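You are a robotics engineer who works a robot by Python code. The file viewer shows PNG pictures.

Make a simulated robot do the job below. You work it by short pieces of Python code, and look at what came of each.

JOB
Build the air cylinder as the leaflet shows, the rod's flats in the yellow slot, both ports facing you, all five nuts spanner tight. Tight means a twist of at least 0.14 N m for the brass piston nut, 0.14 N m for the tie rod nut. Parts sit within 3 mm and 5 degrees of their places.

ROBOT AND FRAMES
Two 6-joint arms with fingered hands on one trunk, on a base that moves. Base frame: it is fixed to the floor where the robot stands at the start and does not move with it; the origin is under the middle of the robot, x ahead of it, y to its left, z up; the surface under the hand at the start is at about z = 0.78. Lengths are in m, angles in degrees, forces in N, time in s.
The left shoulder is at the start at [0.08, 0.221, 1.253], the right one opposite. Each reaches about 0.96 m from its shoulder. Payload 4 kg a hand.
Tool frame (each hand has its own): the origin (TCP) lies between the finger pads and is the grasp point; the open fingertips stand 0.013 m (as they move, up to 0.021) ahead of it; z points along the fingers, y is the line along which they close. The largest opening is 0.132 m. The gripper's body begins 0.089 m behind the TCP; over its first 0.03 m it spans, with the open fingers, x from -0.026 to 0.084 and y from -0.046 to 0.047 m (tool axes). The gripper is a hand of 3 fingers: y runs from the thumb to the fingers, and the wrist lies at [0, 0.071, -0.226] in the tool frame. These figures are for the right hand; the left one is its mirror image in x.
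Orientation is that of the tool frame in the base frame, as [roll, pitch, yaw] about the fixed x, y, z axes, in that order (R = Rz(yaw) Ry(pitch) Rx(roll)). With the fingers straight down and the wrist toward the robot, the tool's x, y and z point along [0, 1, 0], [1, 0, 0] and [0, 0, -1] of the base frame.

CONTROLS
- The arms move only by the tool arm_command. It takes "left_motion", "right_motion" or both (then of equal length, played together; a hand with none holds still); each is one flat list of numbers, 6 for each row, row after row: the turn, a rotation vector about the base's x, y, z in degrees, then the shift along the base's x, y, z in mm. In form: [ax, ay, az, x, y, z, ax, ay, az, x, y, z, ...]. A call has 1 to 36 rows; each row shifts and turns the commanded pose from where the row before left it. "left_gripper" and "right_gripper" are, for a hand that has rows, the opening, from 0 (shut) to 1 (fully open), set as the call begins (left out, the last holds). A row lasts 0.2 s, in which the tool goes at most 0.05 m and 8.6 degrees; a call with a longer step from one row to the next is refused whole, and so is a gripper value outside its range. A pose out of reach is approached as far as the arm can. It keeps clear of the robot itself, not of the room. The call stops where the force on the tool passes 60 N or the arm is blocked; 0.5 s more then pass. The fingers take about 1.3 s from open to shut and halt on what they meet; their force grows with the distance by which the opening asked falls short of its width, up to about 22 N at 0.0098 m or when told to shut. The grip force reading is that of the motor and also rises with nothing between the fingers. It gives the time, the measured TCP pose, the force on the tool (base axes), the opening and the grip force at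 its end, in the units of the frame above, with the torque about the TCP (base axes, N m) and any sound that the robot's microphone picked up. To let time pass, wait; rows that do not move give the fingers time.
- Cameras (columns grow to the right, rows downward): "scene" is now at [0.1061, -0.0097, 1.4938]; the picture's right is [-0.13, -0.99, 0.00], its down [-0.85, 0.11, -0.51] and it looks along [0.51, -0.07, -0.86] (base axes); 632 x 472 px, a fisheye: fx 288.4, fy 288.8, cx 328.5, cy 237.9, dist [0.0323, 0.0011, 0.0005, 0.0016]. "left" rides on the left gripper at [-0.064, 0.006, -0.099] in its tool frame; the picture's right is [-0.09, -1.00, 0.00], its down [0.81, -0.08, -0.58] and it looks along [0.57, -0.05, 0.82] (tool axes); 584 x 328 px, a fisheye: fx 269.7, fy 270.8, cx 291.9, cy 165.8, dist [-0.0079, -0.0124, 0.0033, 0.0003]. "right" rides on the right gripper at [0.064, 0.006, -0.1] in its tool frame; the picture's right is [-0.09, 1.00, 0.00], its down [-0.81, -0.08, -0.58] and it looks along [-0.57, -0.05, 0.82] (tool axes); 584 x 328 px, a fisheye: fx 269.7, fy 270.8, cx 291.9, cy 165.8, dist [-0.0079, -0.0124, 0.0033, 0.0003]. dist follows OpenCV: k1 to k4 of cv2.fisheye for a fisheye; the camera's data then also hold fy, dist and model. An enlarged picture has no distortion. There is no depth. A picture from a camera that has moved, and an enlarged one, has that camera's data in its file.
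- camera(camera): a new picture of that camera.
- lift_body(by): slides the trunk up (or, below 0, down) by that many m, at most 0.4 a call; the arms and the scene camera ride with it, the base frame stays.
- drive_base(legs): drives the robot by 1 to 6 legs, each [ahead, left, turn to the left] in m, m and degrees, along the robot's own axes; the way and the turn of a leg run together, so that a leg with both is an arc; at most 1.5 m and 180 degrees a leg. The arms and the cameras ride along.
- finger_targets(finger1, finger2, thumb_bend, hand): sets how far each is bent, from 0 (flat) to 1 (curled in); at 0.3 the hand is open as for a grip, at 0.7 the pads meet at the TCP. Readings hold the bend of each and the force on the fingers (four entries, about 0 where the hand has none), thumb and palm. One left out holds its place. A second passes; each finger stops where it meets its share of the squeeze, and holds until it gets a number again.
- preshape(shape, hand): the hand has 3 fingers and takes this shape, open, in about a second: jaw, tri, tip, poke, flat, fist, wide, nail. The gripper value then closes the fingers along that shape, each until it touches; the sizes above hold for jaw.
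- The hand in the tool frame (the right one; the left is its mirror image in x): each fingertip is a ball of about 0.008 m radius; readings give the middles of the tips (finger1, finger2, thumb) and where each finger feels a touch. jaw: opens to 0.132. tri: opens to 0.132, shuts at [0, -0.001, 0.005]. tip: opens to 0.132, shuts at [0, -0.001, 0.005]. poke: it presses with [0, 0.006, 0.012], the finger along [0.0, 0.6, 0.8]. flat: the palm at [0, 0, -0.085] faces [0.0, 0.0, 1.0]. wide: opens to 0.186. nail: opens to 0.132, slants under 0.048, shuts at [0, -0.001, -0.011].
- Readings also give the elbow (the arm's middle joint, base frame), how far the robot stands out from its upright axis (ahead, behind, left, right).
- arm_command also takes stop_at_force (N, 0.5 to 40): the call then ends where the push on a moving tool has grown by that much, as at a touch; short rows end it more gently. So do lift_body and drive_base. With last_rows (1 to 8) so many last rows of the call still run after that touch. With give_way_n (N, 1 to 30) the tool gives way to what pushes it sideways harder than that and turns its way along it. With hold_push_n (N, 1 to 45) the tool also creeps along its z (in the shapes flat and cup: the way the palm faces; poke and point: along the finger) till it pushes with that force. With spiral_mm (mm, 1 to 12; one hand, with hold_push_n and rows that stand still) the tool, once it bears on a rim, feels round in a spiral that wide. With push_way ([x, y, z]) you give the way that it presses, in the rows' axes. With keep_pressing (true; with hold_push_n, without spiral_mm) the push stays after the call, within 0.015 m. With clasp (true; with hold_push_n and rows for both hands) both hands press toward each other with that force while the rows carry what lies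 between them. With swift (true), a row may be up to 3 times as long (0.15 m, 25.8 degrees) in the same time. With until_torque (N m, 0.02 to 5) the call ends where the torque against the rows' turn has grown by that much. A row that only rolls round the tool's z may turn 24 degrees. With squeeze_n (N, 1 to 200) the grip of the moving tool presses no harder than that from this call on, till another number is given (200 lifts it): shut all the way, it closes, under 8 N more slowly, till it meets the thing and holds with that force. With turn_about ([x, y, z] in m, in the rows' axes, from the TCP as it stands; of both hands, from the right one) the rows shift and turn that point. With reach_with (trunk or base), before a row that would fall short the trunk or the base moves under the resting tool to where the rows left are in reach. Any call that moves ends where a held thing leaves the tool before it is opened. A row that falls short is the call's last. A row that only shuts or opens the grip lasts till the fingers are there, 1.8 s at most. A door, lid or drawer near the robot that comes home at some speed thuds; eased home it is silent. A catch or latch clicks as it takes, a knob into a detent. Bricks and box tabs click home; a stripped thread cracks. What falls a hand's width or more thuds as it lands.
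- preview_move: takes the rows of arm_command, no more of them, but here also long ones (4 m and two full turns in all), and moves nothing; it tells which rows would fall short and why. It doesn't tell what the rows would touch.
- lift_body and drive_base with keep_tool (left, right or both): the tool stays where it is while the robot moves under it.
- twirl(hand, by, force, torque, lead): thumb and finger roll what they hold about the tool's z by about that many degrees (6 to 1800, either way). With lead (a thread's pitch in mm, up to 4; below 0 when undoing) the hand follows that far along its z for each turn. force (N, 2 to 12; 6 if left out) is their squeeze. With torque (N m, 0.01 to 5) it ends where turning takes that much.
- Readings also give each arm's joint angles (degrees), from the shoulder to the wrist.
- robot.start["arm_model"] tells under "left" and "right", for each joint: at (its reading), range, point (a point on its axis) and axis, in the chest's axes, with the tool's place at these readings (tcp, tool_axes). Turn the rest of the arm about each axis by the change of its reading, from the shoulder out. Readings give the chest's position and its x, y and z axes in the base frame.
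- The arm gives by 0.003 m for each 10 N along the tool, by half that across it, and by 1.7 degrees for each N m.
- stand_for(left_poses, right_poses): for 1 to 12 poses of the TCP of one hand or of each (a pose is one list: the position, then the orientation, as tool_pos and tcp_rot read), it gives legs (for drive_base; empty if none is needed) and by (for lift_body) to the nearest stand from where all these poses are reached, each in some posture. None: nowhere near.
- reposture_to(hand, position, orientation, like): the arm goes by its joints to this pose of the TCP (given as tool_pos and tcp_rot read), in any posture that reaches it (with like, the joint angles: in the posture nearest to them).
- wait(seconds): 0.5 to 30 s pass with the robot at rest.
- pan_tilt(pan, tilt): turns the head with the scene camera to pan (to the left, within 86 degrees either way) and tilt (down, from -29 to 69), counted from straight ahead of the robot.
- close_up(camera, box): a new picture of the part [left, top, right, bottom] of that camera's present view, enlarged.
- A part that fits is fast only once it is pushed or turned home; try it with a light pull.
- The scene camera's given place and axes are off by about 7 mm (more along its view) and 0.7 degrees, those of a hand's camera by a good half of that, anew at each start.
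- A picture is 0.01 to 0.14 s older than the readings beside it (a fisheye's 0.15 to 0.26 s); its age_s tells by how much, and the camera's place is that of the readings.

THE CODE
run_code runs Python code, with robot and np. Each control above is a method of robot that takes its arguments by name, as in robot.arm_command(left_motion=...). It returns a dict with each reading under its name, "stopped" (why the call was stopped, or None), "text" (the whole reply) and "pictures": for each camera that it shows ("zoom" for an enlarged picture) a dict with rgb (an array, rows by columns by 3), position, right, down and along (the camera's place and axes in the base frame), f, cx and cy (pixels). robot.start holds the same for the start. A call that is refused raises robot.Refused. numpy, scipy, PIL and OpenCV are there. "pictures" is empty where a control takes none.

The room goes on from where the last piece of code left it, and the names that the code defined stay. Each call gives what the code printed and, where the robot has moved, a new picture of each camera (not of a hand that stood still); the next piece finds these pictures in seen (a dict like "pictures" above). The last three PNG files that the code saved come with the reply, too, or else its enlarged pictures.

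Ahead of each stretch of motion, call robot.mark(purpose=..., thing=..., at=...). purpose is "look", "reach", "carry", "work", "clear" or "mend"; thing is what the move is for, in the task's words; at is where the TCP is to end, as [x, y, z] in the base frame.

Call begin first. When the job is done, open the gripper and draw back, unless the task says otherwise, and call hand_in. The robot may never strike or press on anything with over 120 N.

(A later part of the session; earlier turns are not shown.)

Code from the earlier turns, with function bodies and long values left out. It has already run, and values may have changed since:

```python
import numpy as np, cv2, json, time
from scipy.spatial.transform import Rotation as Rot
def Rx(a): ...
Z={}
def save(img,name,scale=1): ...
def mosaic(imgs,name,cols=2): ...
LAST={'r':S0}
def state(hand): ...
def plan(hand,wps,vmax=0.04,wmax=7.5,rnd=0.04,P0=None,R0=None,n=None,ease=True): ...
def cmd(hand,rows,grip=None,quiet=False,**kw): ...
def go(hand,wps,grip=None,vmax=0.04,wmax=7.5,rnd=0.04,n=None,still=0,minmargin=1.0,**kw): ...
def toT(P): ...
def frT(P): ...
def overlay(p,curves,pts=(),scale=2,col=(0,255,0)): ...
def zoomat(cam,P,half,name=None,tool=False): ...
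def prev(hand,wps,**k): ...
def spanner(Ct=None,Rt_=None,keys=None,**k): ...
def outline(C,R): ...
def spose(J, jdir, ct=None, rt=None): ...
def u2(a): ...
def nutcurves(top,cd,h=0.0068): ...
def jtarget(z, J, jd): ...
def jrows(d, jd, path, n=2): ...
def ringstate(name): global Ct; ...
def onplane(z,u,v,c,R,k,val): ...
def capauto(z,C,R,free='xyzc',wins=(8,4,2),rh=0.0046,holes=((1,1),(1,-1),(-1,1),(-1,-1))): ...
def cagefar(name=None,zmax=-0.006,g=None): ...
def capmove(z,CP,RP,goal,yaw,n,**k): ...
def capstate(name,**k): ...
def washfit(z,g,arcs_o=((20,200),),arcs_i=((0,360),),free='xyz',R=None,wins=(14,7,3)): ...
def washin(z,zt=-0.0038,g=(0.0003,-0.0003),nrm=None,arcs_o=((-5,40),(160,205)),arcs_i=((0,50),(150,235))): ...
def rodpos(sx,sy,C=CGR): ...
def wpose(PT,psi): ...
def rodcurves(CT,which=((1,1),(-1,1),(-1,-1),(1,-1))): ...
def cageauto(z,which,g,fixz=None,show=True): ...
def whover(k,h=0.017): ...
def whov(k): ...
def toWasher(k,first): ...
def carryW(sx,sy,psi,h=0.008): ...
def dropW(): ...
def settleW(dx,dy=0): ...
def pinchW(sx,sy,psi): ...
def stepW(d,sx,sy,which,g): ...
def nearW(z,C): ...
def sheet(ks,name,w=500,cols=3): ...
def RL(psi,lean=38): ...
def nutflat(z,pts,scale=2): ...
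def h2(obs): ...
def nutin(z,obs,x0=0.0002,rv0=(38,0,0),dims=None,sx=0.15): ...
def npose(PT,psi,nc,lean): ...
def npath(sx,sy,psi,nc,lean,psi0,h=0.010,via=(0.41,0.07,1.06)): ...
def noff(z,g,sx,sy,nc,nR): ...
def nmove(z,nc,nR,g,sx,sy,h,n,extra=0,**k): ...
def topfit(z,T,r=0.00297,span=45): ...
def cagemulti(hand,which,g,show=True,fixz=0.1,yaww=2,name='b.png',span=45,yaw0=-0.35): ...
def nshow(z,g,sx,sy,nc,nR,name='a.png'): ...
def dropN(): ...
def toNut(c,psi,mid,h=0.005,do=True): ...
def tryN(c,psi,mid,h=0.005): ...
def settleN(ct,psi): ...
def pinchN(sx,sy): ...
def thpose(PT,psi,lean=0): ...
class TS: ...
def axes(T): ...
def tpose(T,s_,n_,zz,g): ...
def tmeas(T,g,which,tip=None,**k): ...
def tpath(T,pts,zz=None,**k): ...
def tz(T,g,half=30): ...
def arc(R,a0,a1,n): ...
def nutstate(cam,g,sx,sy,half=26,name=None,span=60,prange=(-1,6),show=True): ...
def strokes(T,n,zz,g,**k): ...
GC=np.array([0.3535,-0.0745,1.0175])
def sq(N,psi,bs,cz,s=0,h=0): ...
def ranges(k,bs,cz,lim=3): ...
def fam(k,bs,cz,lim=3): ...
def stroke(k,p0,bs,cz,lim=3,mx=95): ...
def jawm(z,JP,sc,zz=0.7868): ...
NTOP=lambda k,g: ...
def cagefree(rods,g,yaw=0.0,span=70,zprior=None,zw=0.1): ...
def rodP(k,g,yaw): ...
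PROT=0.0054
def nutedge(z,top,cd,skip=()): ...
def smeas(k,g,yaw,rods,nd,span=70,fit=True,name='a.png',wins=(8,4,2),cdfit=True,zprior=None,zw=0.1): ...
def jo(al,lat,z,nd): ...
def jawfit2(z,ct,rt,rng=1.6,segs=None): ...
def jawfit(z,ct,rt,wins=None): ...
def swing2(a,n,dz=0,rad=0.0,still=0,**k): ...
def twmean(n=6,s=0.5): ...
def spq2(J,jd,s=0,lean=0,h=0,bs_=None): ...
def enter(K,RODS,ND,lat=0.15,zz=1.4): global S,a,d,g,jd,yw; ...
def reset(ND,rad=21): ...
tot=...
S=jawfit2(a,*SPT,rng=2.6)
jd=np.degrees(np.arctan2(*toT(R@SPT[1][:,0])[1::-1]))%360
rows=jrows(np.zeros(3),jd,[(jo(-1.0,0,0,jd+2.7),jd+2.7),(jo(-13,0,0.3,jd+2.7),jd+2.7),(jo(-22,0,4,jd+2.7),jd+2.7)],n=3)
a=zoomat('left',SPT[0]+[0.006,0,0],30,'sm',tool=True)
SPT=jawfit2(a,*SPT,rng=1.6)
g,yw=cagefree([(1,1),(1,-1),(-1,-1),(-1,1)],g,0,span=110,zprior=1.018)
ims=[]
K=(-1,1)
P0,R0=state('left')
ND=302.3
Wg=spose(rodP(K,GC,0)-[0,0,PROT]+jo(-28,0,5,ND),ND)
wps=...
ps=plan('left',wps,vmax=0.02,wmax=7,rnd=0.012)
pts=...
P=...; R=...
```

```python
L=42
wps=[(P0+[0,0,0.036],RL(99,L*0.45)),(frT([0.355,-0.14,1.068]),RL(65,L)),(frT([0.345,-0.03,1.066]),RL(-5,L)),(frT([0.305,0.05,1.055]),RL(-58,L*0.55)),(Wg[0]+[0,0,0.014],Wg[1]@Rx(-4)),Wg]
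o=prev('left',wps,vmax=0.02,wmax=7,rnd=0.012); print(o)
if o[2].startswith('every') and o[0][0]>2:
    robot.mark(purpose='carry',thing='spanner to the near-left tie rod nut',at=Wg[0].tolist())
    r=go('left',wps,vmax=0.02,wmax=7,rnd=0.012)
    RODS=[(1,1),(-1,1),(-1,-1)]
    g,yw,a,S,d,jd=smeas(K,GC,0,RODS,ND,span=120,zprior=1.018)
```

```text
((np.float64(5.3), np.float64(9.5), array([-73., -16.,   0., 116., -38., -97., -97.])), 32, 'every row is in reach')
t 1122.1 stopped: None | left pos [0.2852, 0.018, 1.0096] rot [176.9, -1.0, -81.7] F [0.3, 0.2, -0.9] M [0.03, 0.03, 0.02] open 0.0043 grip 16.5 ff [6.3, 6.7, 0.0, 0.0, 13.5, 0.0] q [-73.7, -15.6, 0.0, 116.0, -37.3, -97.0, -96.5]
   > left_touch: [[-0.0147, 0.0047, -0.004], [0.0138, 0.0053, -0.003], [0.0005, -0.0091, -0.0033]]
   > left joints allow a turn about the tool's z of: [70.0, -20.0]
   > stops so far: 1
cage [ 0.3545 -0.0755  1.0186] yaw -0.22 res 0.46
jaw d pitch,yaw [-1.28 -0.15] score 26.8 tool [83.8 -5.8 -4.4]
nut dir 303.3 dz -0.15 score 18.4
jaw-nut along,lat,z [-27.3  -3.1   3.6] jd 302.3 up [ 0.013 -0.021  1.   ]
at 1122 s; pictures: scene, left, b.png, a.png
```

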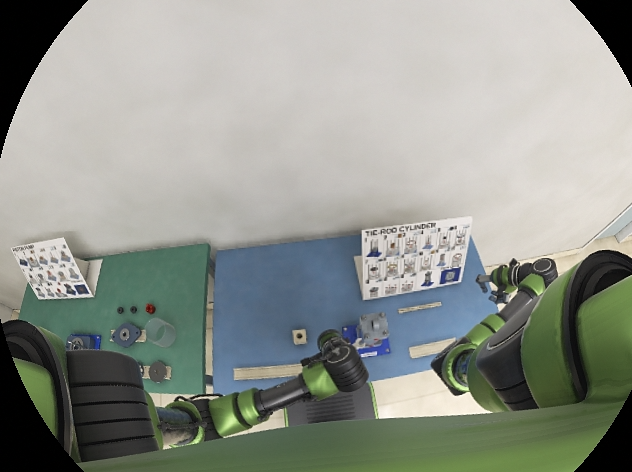

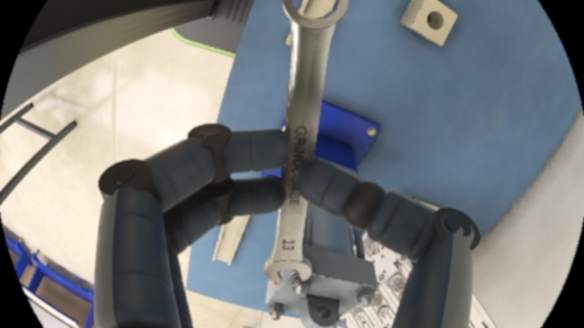

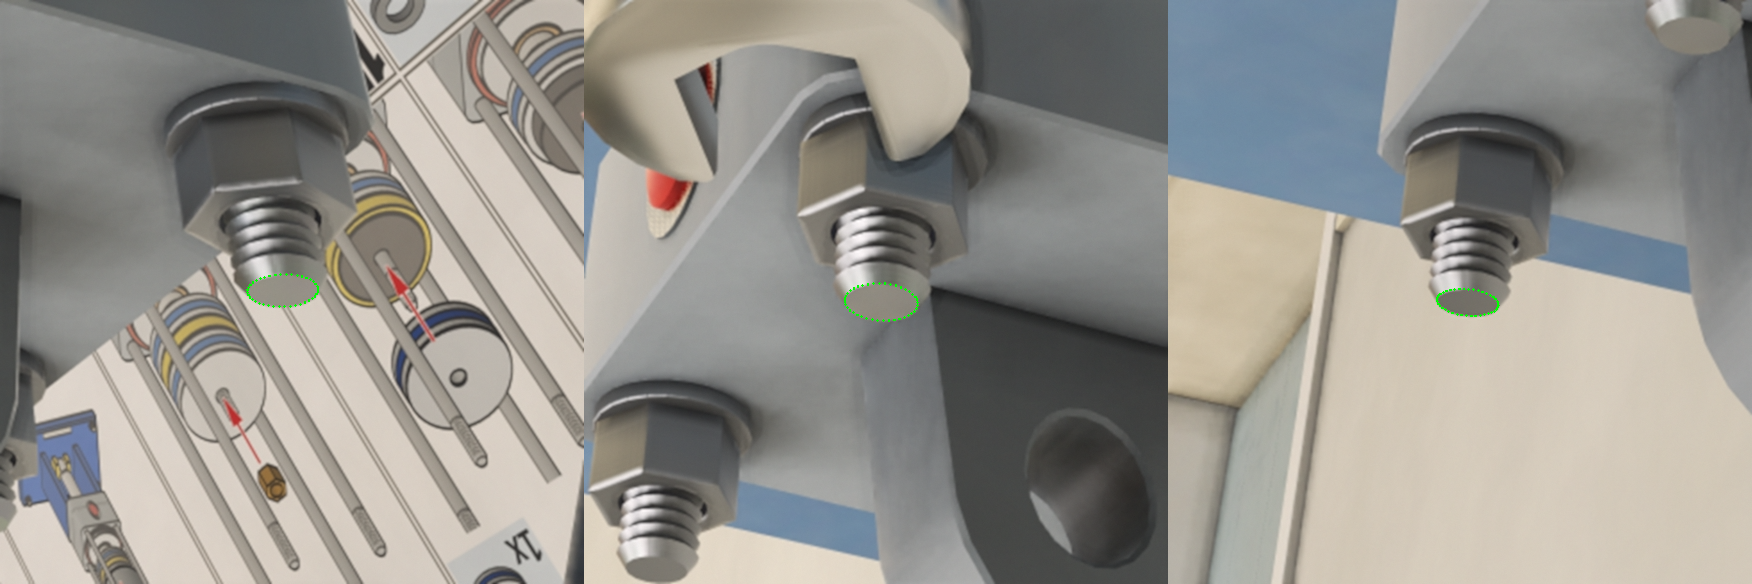

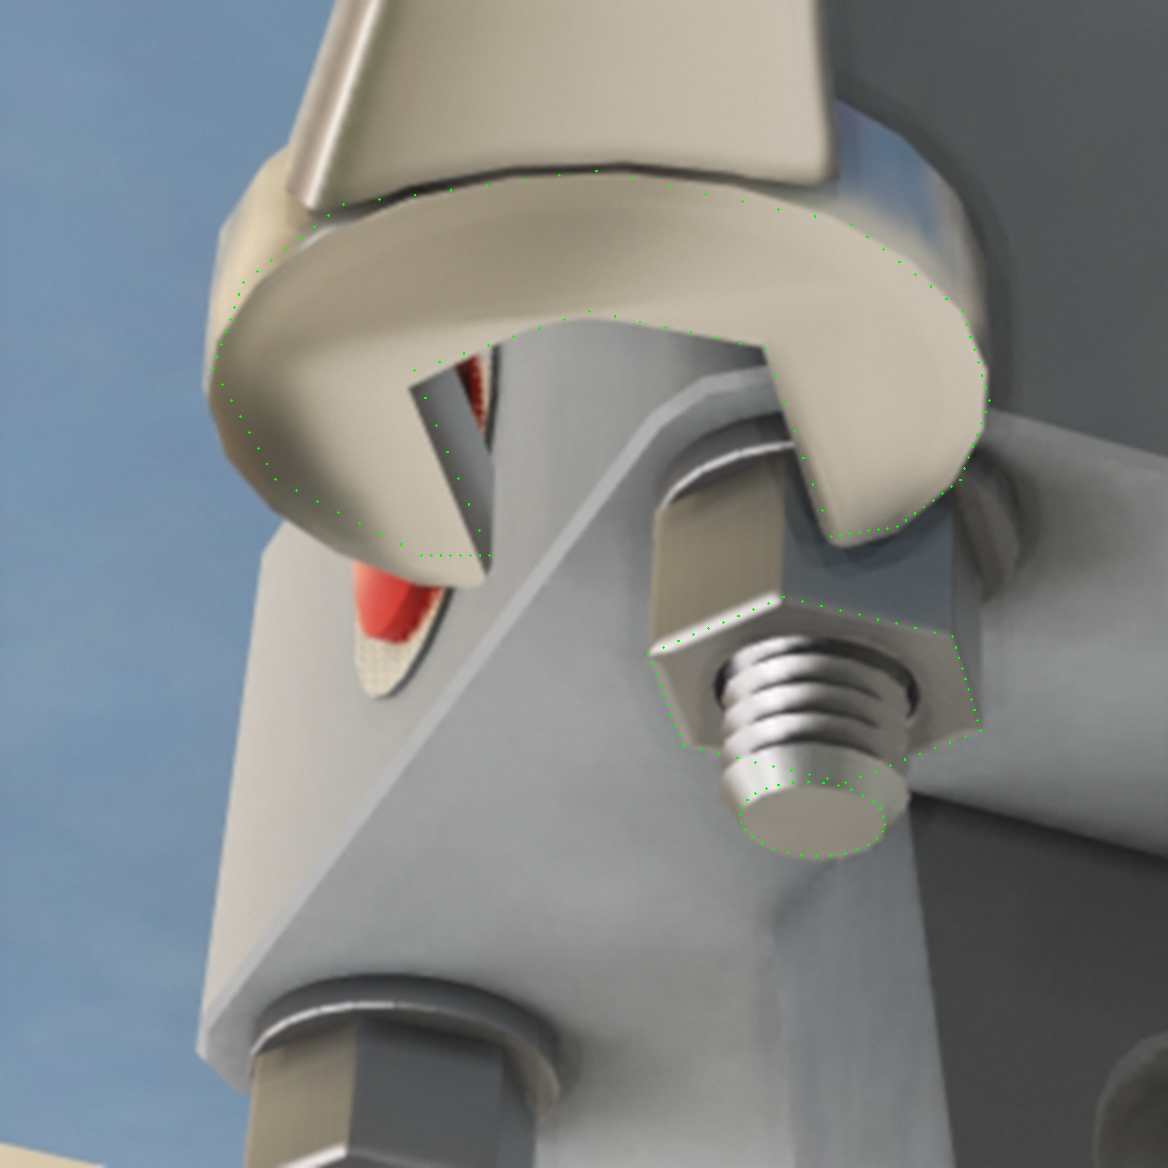

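```python
print(LAST['r']['left_fingertips'])
ct,rt,a2=spanner(*S); P,R=a2['tool']
zb=zoomat('left',[0,0,0],70,'sp3c',tool=True)
mosaic([overlay(a2,outline(P+R@ct,R@rt),scale=1),zb['rgb'],Z['sp3b']['rgb']],'a.png',3)
```

```text
[[-0.0117, 0.0099, -0.0104], [0.0123, 0.0091, -0.0106], [0.0001, -0.0096, -0.0135]]
{'jr': 0.95, 'jl': 0.94, 'tr': 0.59, 'tl': 0.87, '13': 0.98, 'G': 0.73, 'BE': 0.85} res 4.2
jaw in tool [82.9 -5.6 -5.3] jaw dir/up in tool [ 0.957 -0.29   0.021] [ 0.02  -0.006 -1.   ] | bench [ 0.3088 -0.0249  1.0177] dir -57.6 up [0.058 0.011 0.998]
at 1122 s; pictures: a.png
```

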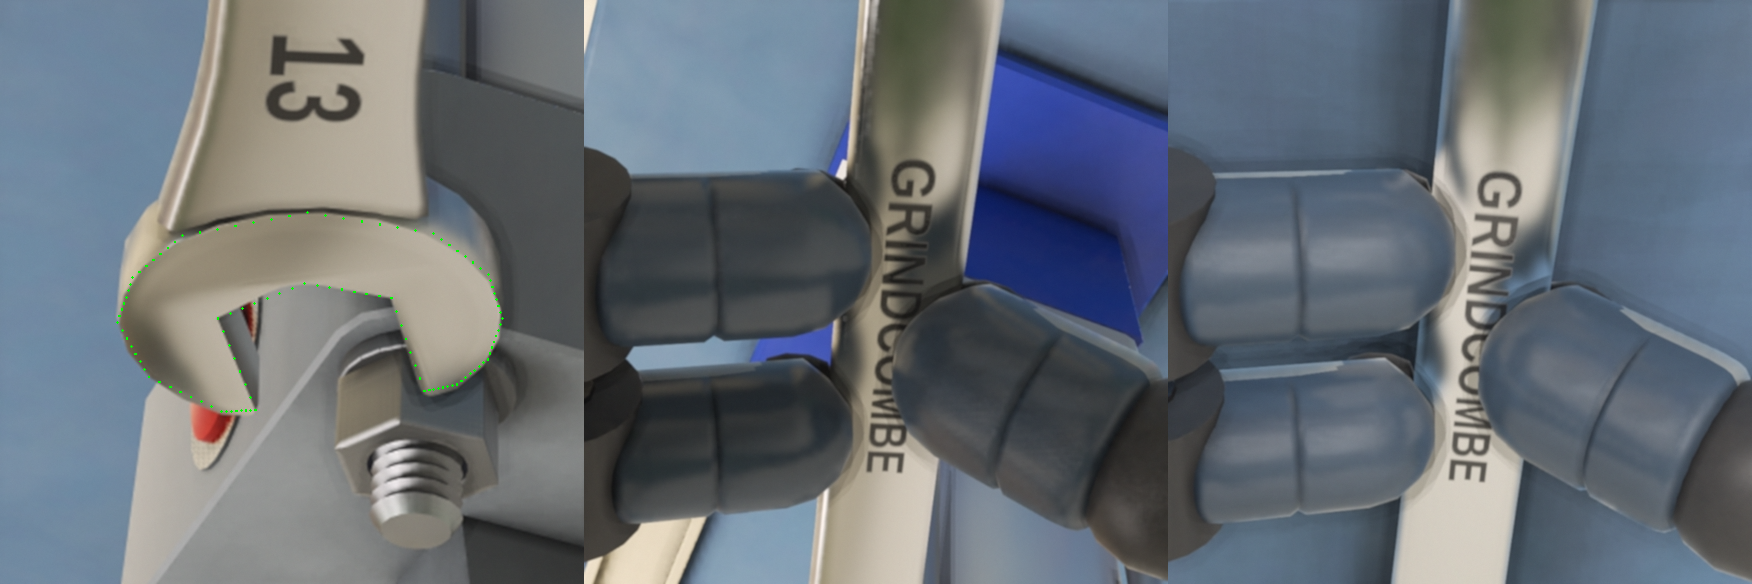

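```python
import inspect
SPT_old=SPT
SPT=(np.array(ct),np.array(rt))
g,yw,a,S,d,jd=smeas(K,g,yw,RODS,ND,span=110,zprior=1.018,fit=False)
```

```text
cage [ 0.3545 -0.0755  1.0186] yaw -0.21 res 0.46
nut dir 303.3 dz -0.15 score 18.7
jaw-nut along,lat,z [-28.1  -3.    4.5] jd 302.4 up [0.058 0.011 0.998]
at 1122 s; pictures: b.png, a.png
```

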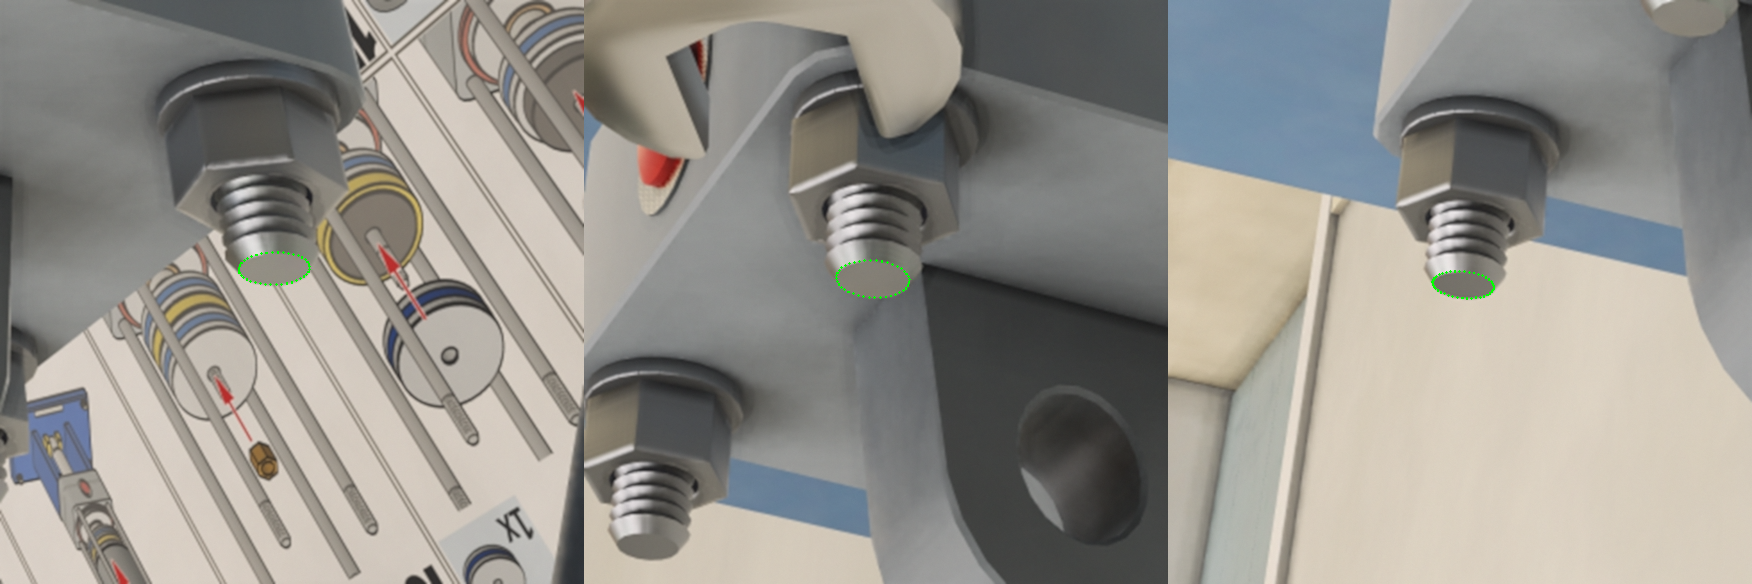

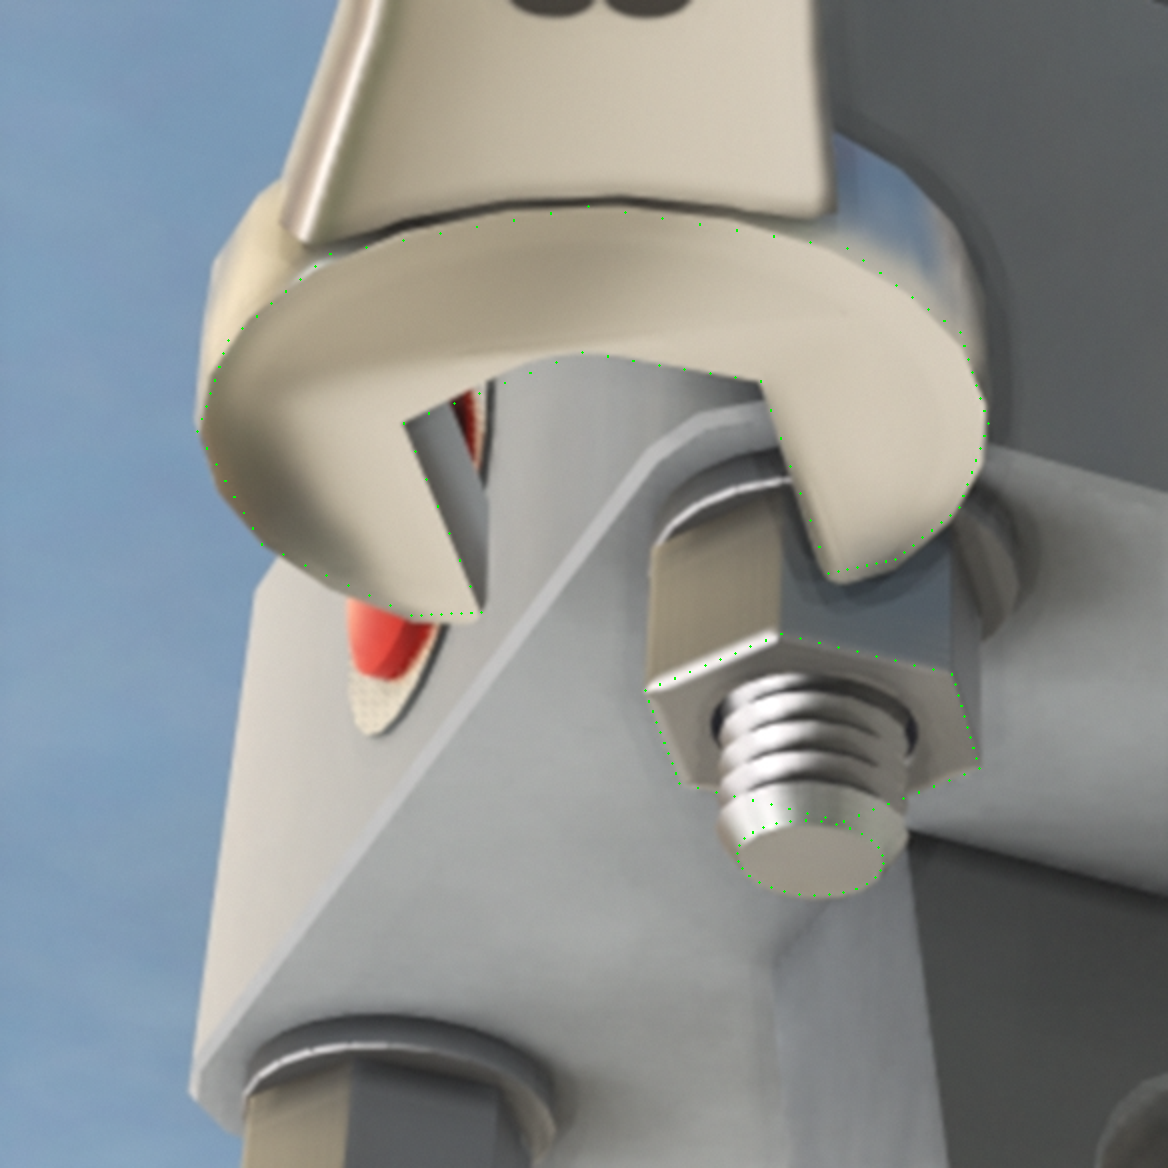

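```python
ND=303.0
N=rodP(K,g,yw)-[0,0,PROT]
Pt,Rt=jtarget(a,N+jo(-16.5,0.1,1.5,ND),ND)
P0,R0=state('left'); print((toT(Pt)-toT(P0))*1000, np.degrees(Rot.from_matrix(Rt@R0.T).as_rotvec()))
robot.mark(purpose='carry',thing='spanner onto the near-left tie rod nut',at=spose(N,ND)[0].tolist())
rv=np.degrees(Rot.from_matrix(Rt@R0.T).as_rotvec()); dd=(Pt-P0)*1000
r=cmd('left',[float(x) for x in np.r_[rv/4,dd/4]]*4,stop_at_force=2.5)
g,yw,a,S,d,jd=smeas(K,g,yw,RODS,ND,span=90,zprior=1.018)
```

```text
[ 8.3099 -8.5063 -3.7607] [ 0.2061 -3.3875  0.5225]
t 1123.5 stopped: None | left pos [0.2926, 0.0086, 1.007] rot [-179.5, -0.9, -81.5] F [-0.2, 0.3, -1.5] M [0.0, -0.02, 0.0] open 0.0043 grip 16.3 ff [6.1, 6.7, 0.1, 0.0, 13.4, 0.0] q [-75.1, -14.0, 0.0, 113.3, -40.9, -96.9, -94.7]
   > left_touch: [[-0.0151, 0.0054, -0.004], [0.0136, 0.0052, -0.0031], [0.0005, -0.009, -0.0035]]
   > left joints allow a turn about the tool's z of: [70.0, -30.0]
   > stops so far: 1
cage [ 0.3542 -0.0768  1.0184] yaw -0.36 res 0.5
jaw d pitch,yaw [-0.2   0.13] score 26.5 tool [82.9 -5.5 -5.1]
nut dir 303.5 dz -0.15 score 16.6
jaw-nut along,lat,z [-16.6  -0.1   0.4] jd 302.7 up [-0.    -0.007  1.   ]
at 1123 s; pictures: scene, left, b.png, a.png
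```

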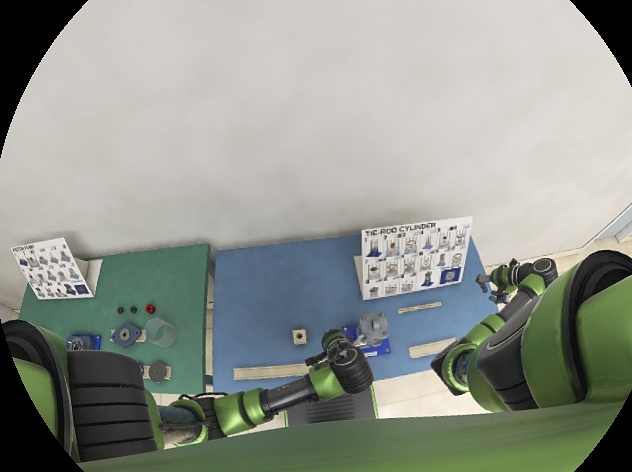

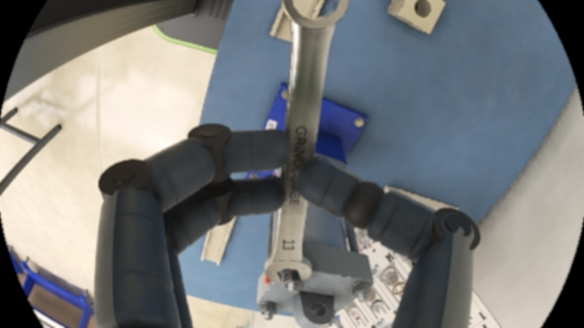

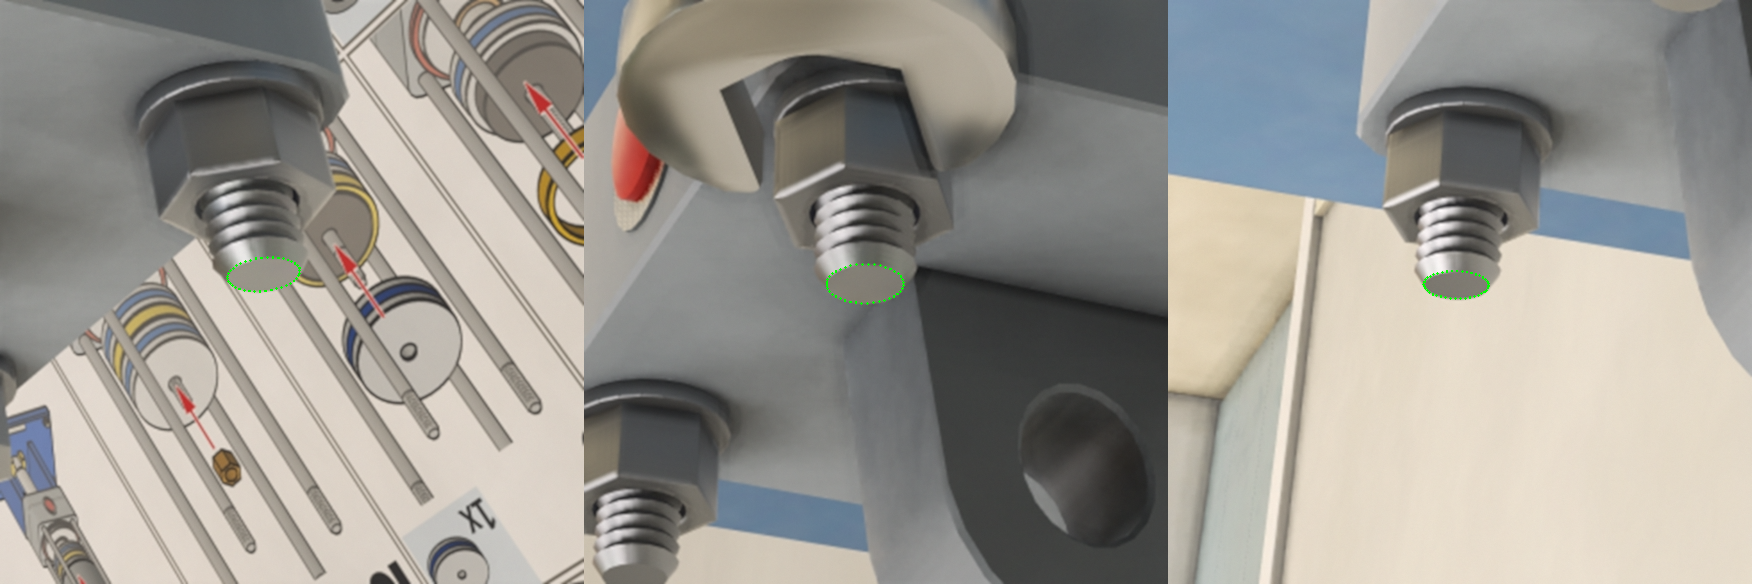

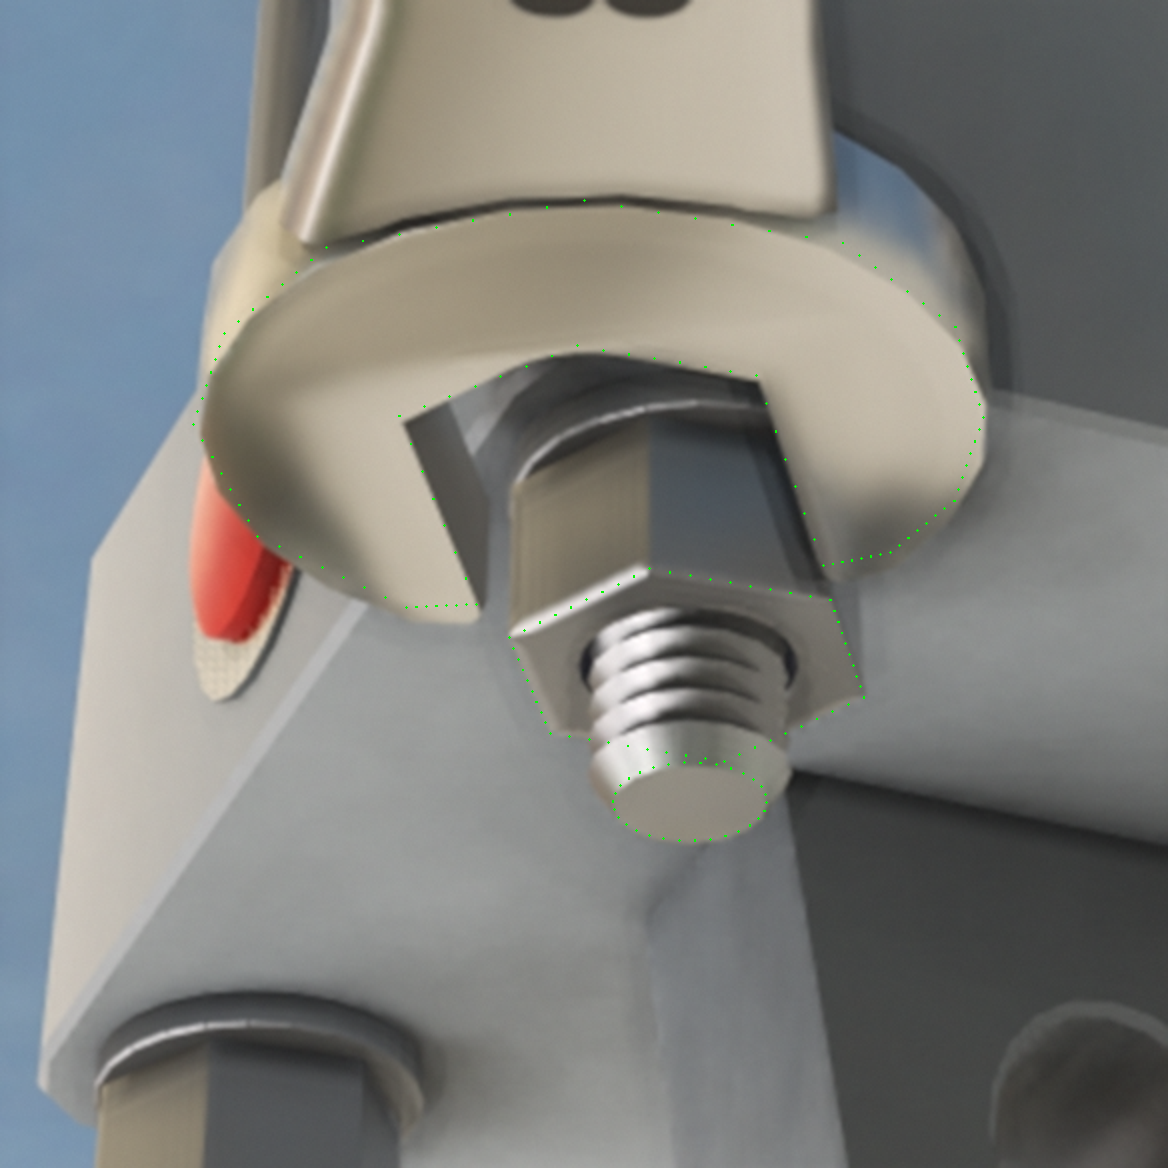

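```python
ND=303.2
ok=enter(K,RODS,ND,lat=0.1,zz=1.3); print(ok)
```

```text
t 1124.7 stopped: None | left pos [0.2959, 0.0051, 1.0071] rot [-179.5, -0.8, -81.5] F [0.1, -0.4, -0.4] M [-0.02, 0.02, 0.01] open 0.0043 grip 16.0 ff [6.3, 6.6, 0.0, 0.1, 13.6, 0.0] q [-74.9, -13.3, 0.0, 112.9, -40.9, -97.0, -95.1]
   > left_touch: [[-0.0153, 0.0048, -0.0035], [0.0136, 0.0053, -0.003], [0.0001, -0.009, -0.003]]
   > left joints allow a turn about the tool's z of: [70.0, -30.0]
   > stops so far: 1
cage [ 0.3562 -0.0764  1.0174] yaw -0.23 res 0.66
jaw d pitch,yaw [ 0.08 -0.02] score 26.9 tool [82.9 -5.7 -5.5]
nut dir 303.7 dz -0.15 score 15.9
jaw-nut along,lat,z [-12.5   0.2   1.7] jd 302.9 up [-0.001 -0.005  1.   ]
t 1126.5 stopped: stopped in row 5 (left hand): the force on the tool changed by as much as was asked; the commanded pose now lies on the row's line, as far along as the tool got | left pos [0.3001, -0.0031, 1.0072] rot [-179.5, -0.8, -81.6] F [0.0, 0.4, -1.6] M [-0.01, 0.0, -0.05] open 0.004 grip 16.3 ff [6.0, 6.7, 0.0, 0.0, 12.6, 0.0] q [-74.2, -11.8, 0.0, 111.6, -40.9, -96.5, -95.8]
   > left_touch: [[-0.012, 0.0047, -0.0043], [0.0119, 0.005, -0.0028], [-0.0022, -0.0085, -0.0032]]
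   > left joints allow a turn about the tool's z of: [70.0, -30.0]
   > stops so far: 1
   > stopped in row 5 (left hand): the force on the tool changed by as much as was asked; the commanded pose now lies on the row's line, as far along as the tool got
cage [ 0.3551 -0.0754  1.018 ] yaw -0.33 res 0.71
jaw d pitch,yaw [-0.12  0.68] score 24.0 tool [83.  -4.7 -5.2]
jaw-nut along,lat,z [-1.5  0.   1.2] jd 302.0 up [-0.    -0.008  1.   ]
True
at 1127 s; pictures: scene, left, c.png, b.png, a.png
```

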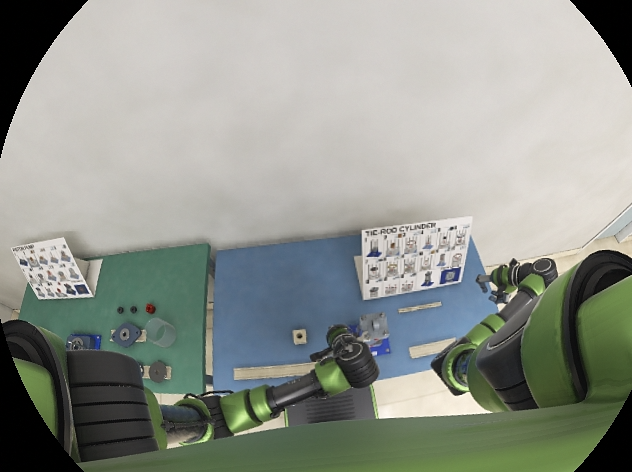

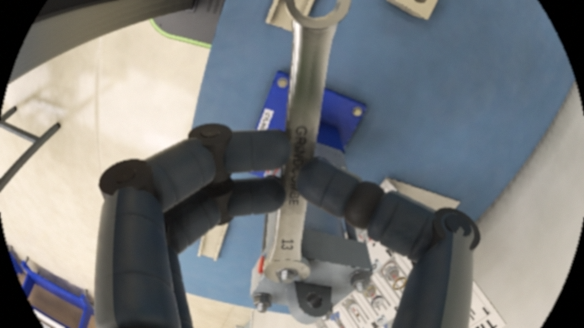

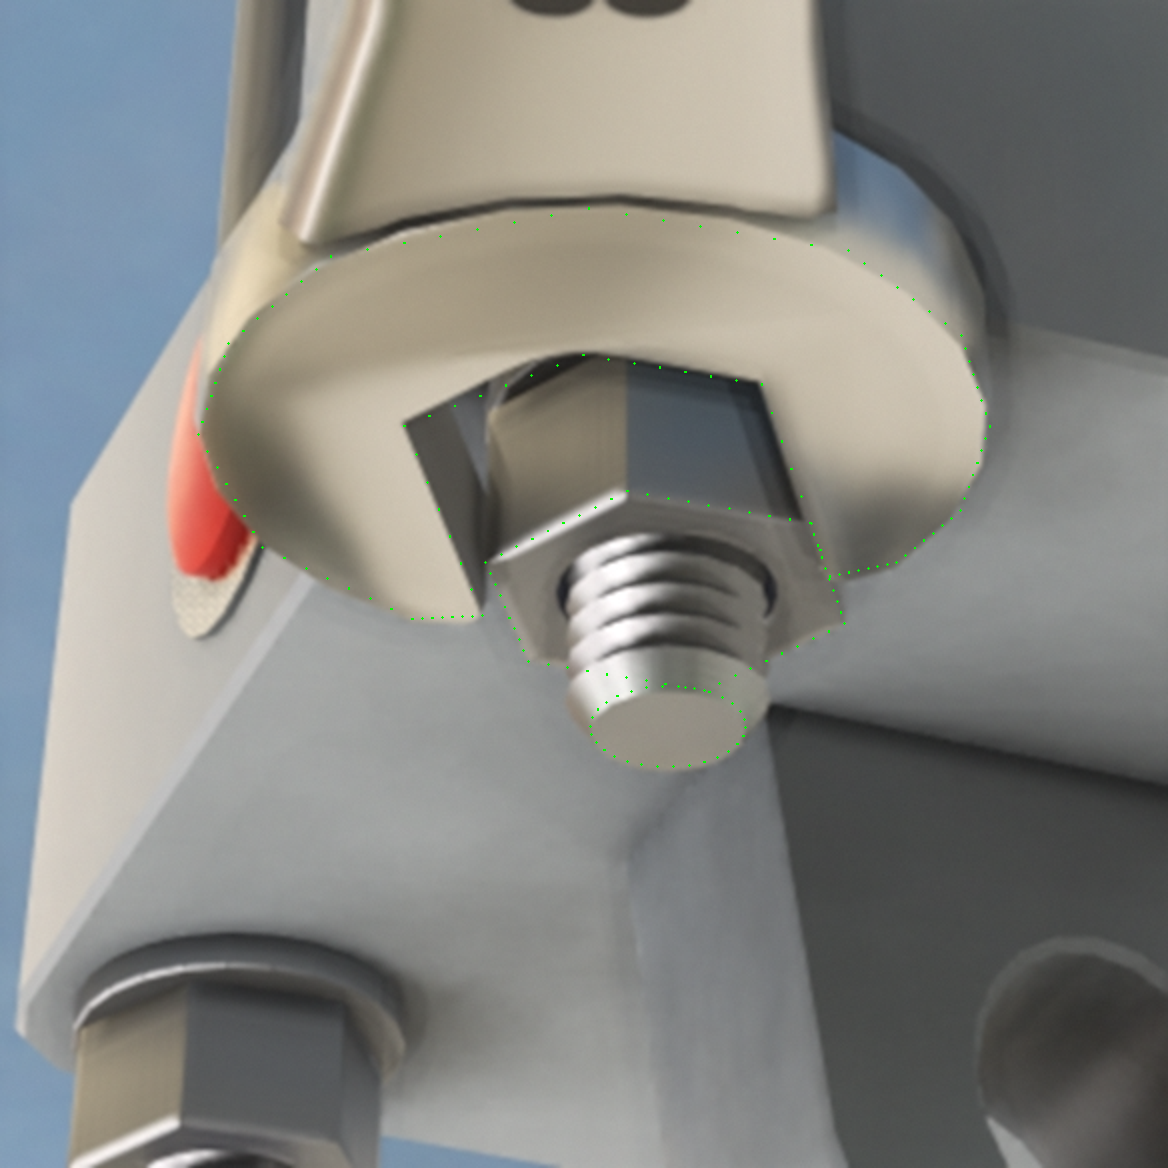

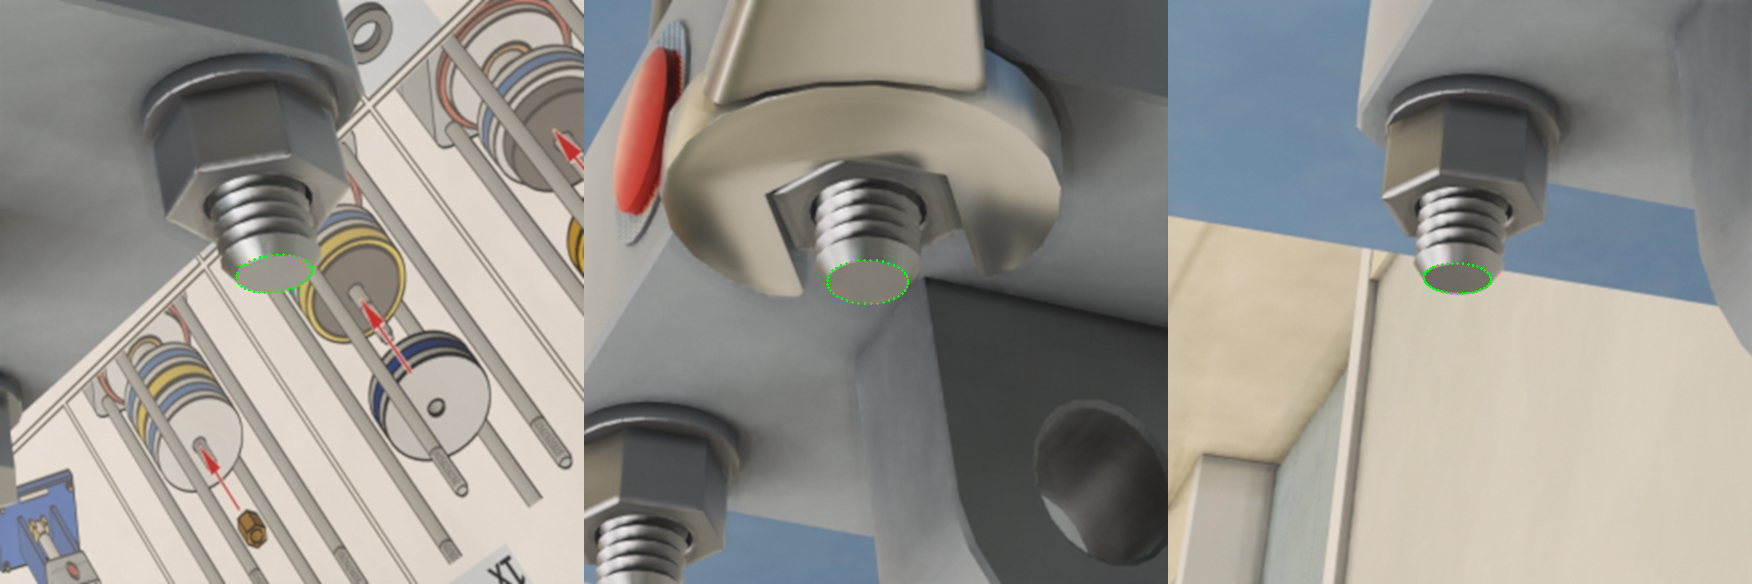

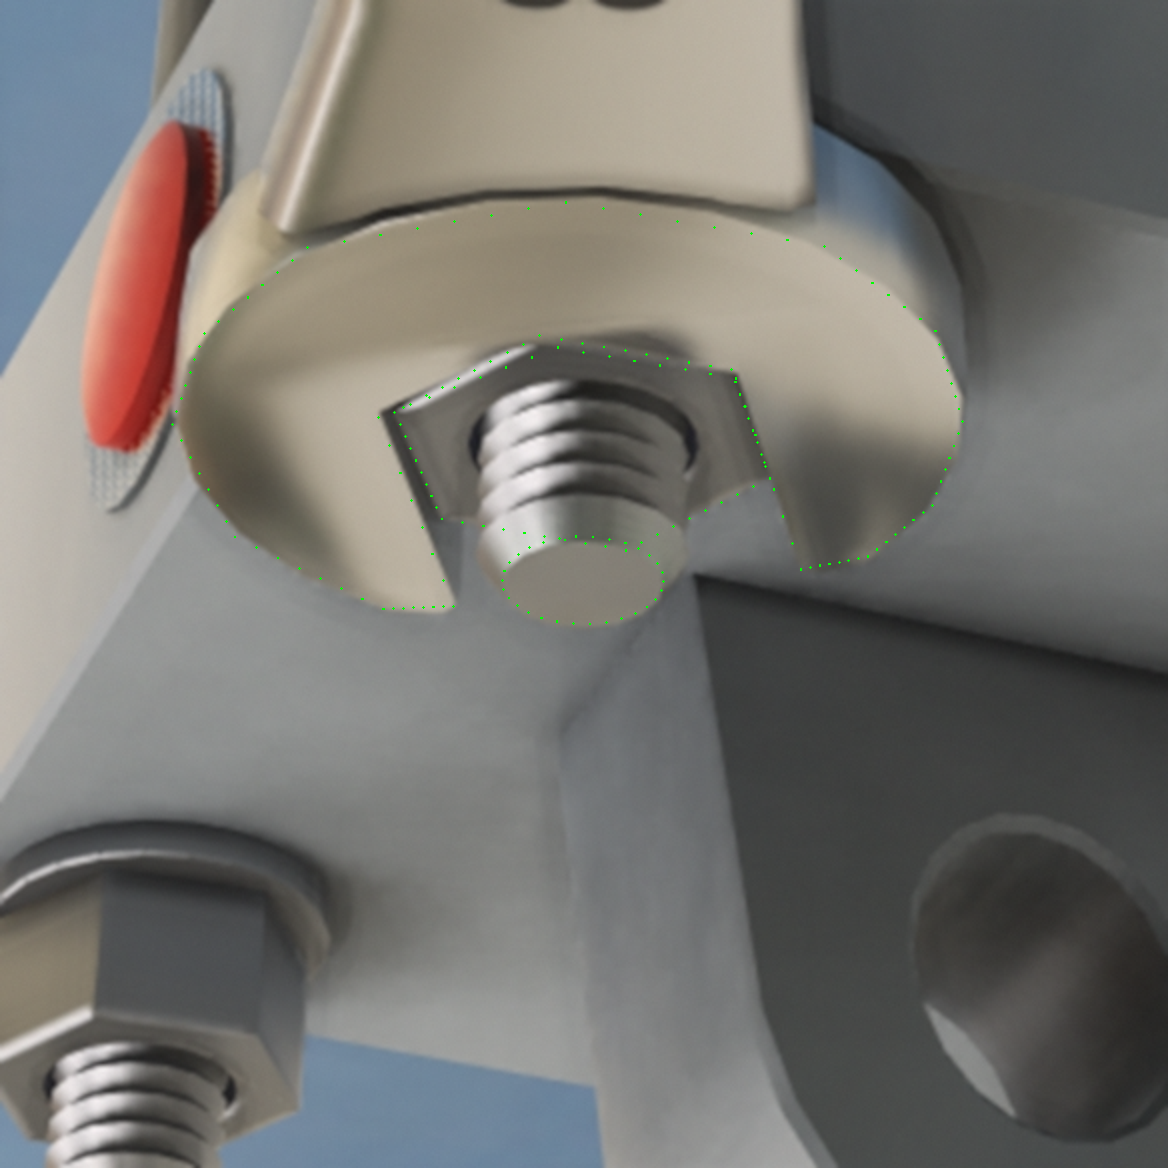

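```python
P,R=state('left')
robot.mark(purpose='work',thing='tighten the near-left tie rod nut',at=spose(toT(P+R@SPT[0]),250)[0].tolist())
for aa,n in ((24,6),(12,4),(10,4)):
    r,T=swing2(-aa,n,stop_at_force=7)
    print('T',T)
    if r['stopped'] or abs(T)>0.33: break
g,yw,a,S,d,jd=smeas(K,g,yw,RODS,jd-46,span=70,zprior=1.018,cdfit=False)
```

```text
TWIST 0.028 M 0.02 F along 0.96 F tang 0.1 Fz -1.0
   t 1128.4 jd 279.1 fing -0.013 ff [6.4, 6.3, 0.0, 0.1, 12.9, 0.0] stopped None []
T 0.02792627738467053
TWIST -0.031 M -0.03 F along -0.3 F tang -0.01 Fz -1.0
   t 1129.7 jd 267.0 fing 0.035 ff [6.0, 7.2, 0.0, 0.0, 12.8, 0.1] stopped None []
T -0.03097568967888655
TWIST 0.069 M 0.03 F along -0.24 F tang 0.47 Fz -0.8
   t 1131.0 jd 257.3 fing 0.021 ff [6.2, 6.8, 0.0, 0.0, 13.2, 0.0] stopped None []
T 0.06901354285519955
cage [ 0.3536 -0.0747  1.0185] yaw -1.05 res 0.88
jaw d pitch,yaw [-0.32  0.03] score 34.1 tool [82.9 -5.6 -4.9]
jaw-nut along,lat,z [-1.5 -0.1  1.1] jd 257.2 up [-0.007 -0.004  1.   ]
at 1131 s; pictures: scene, left, b.png, a.png
```

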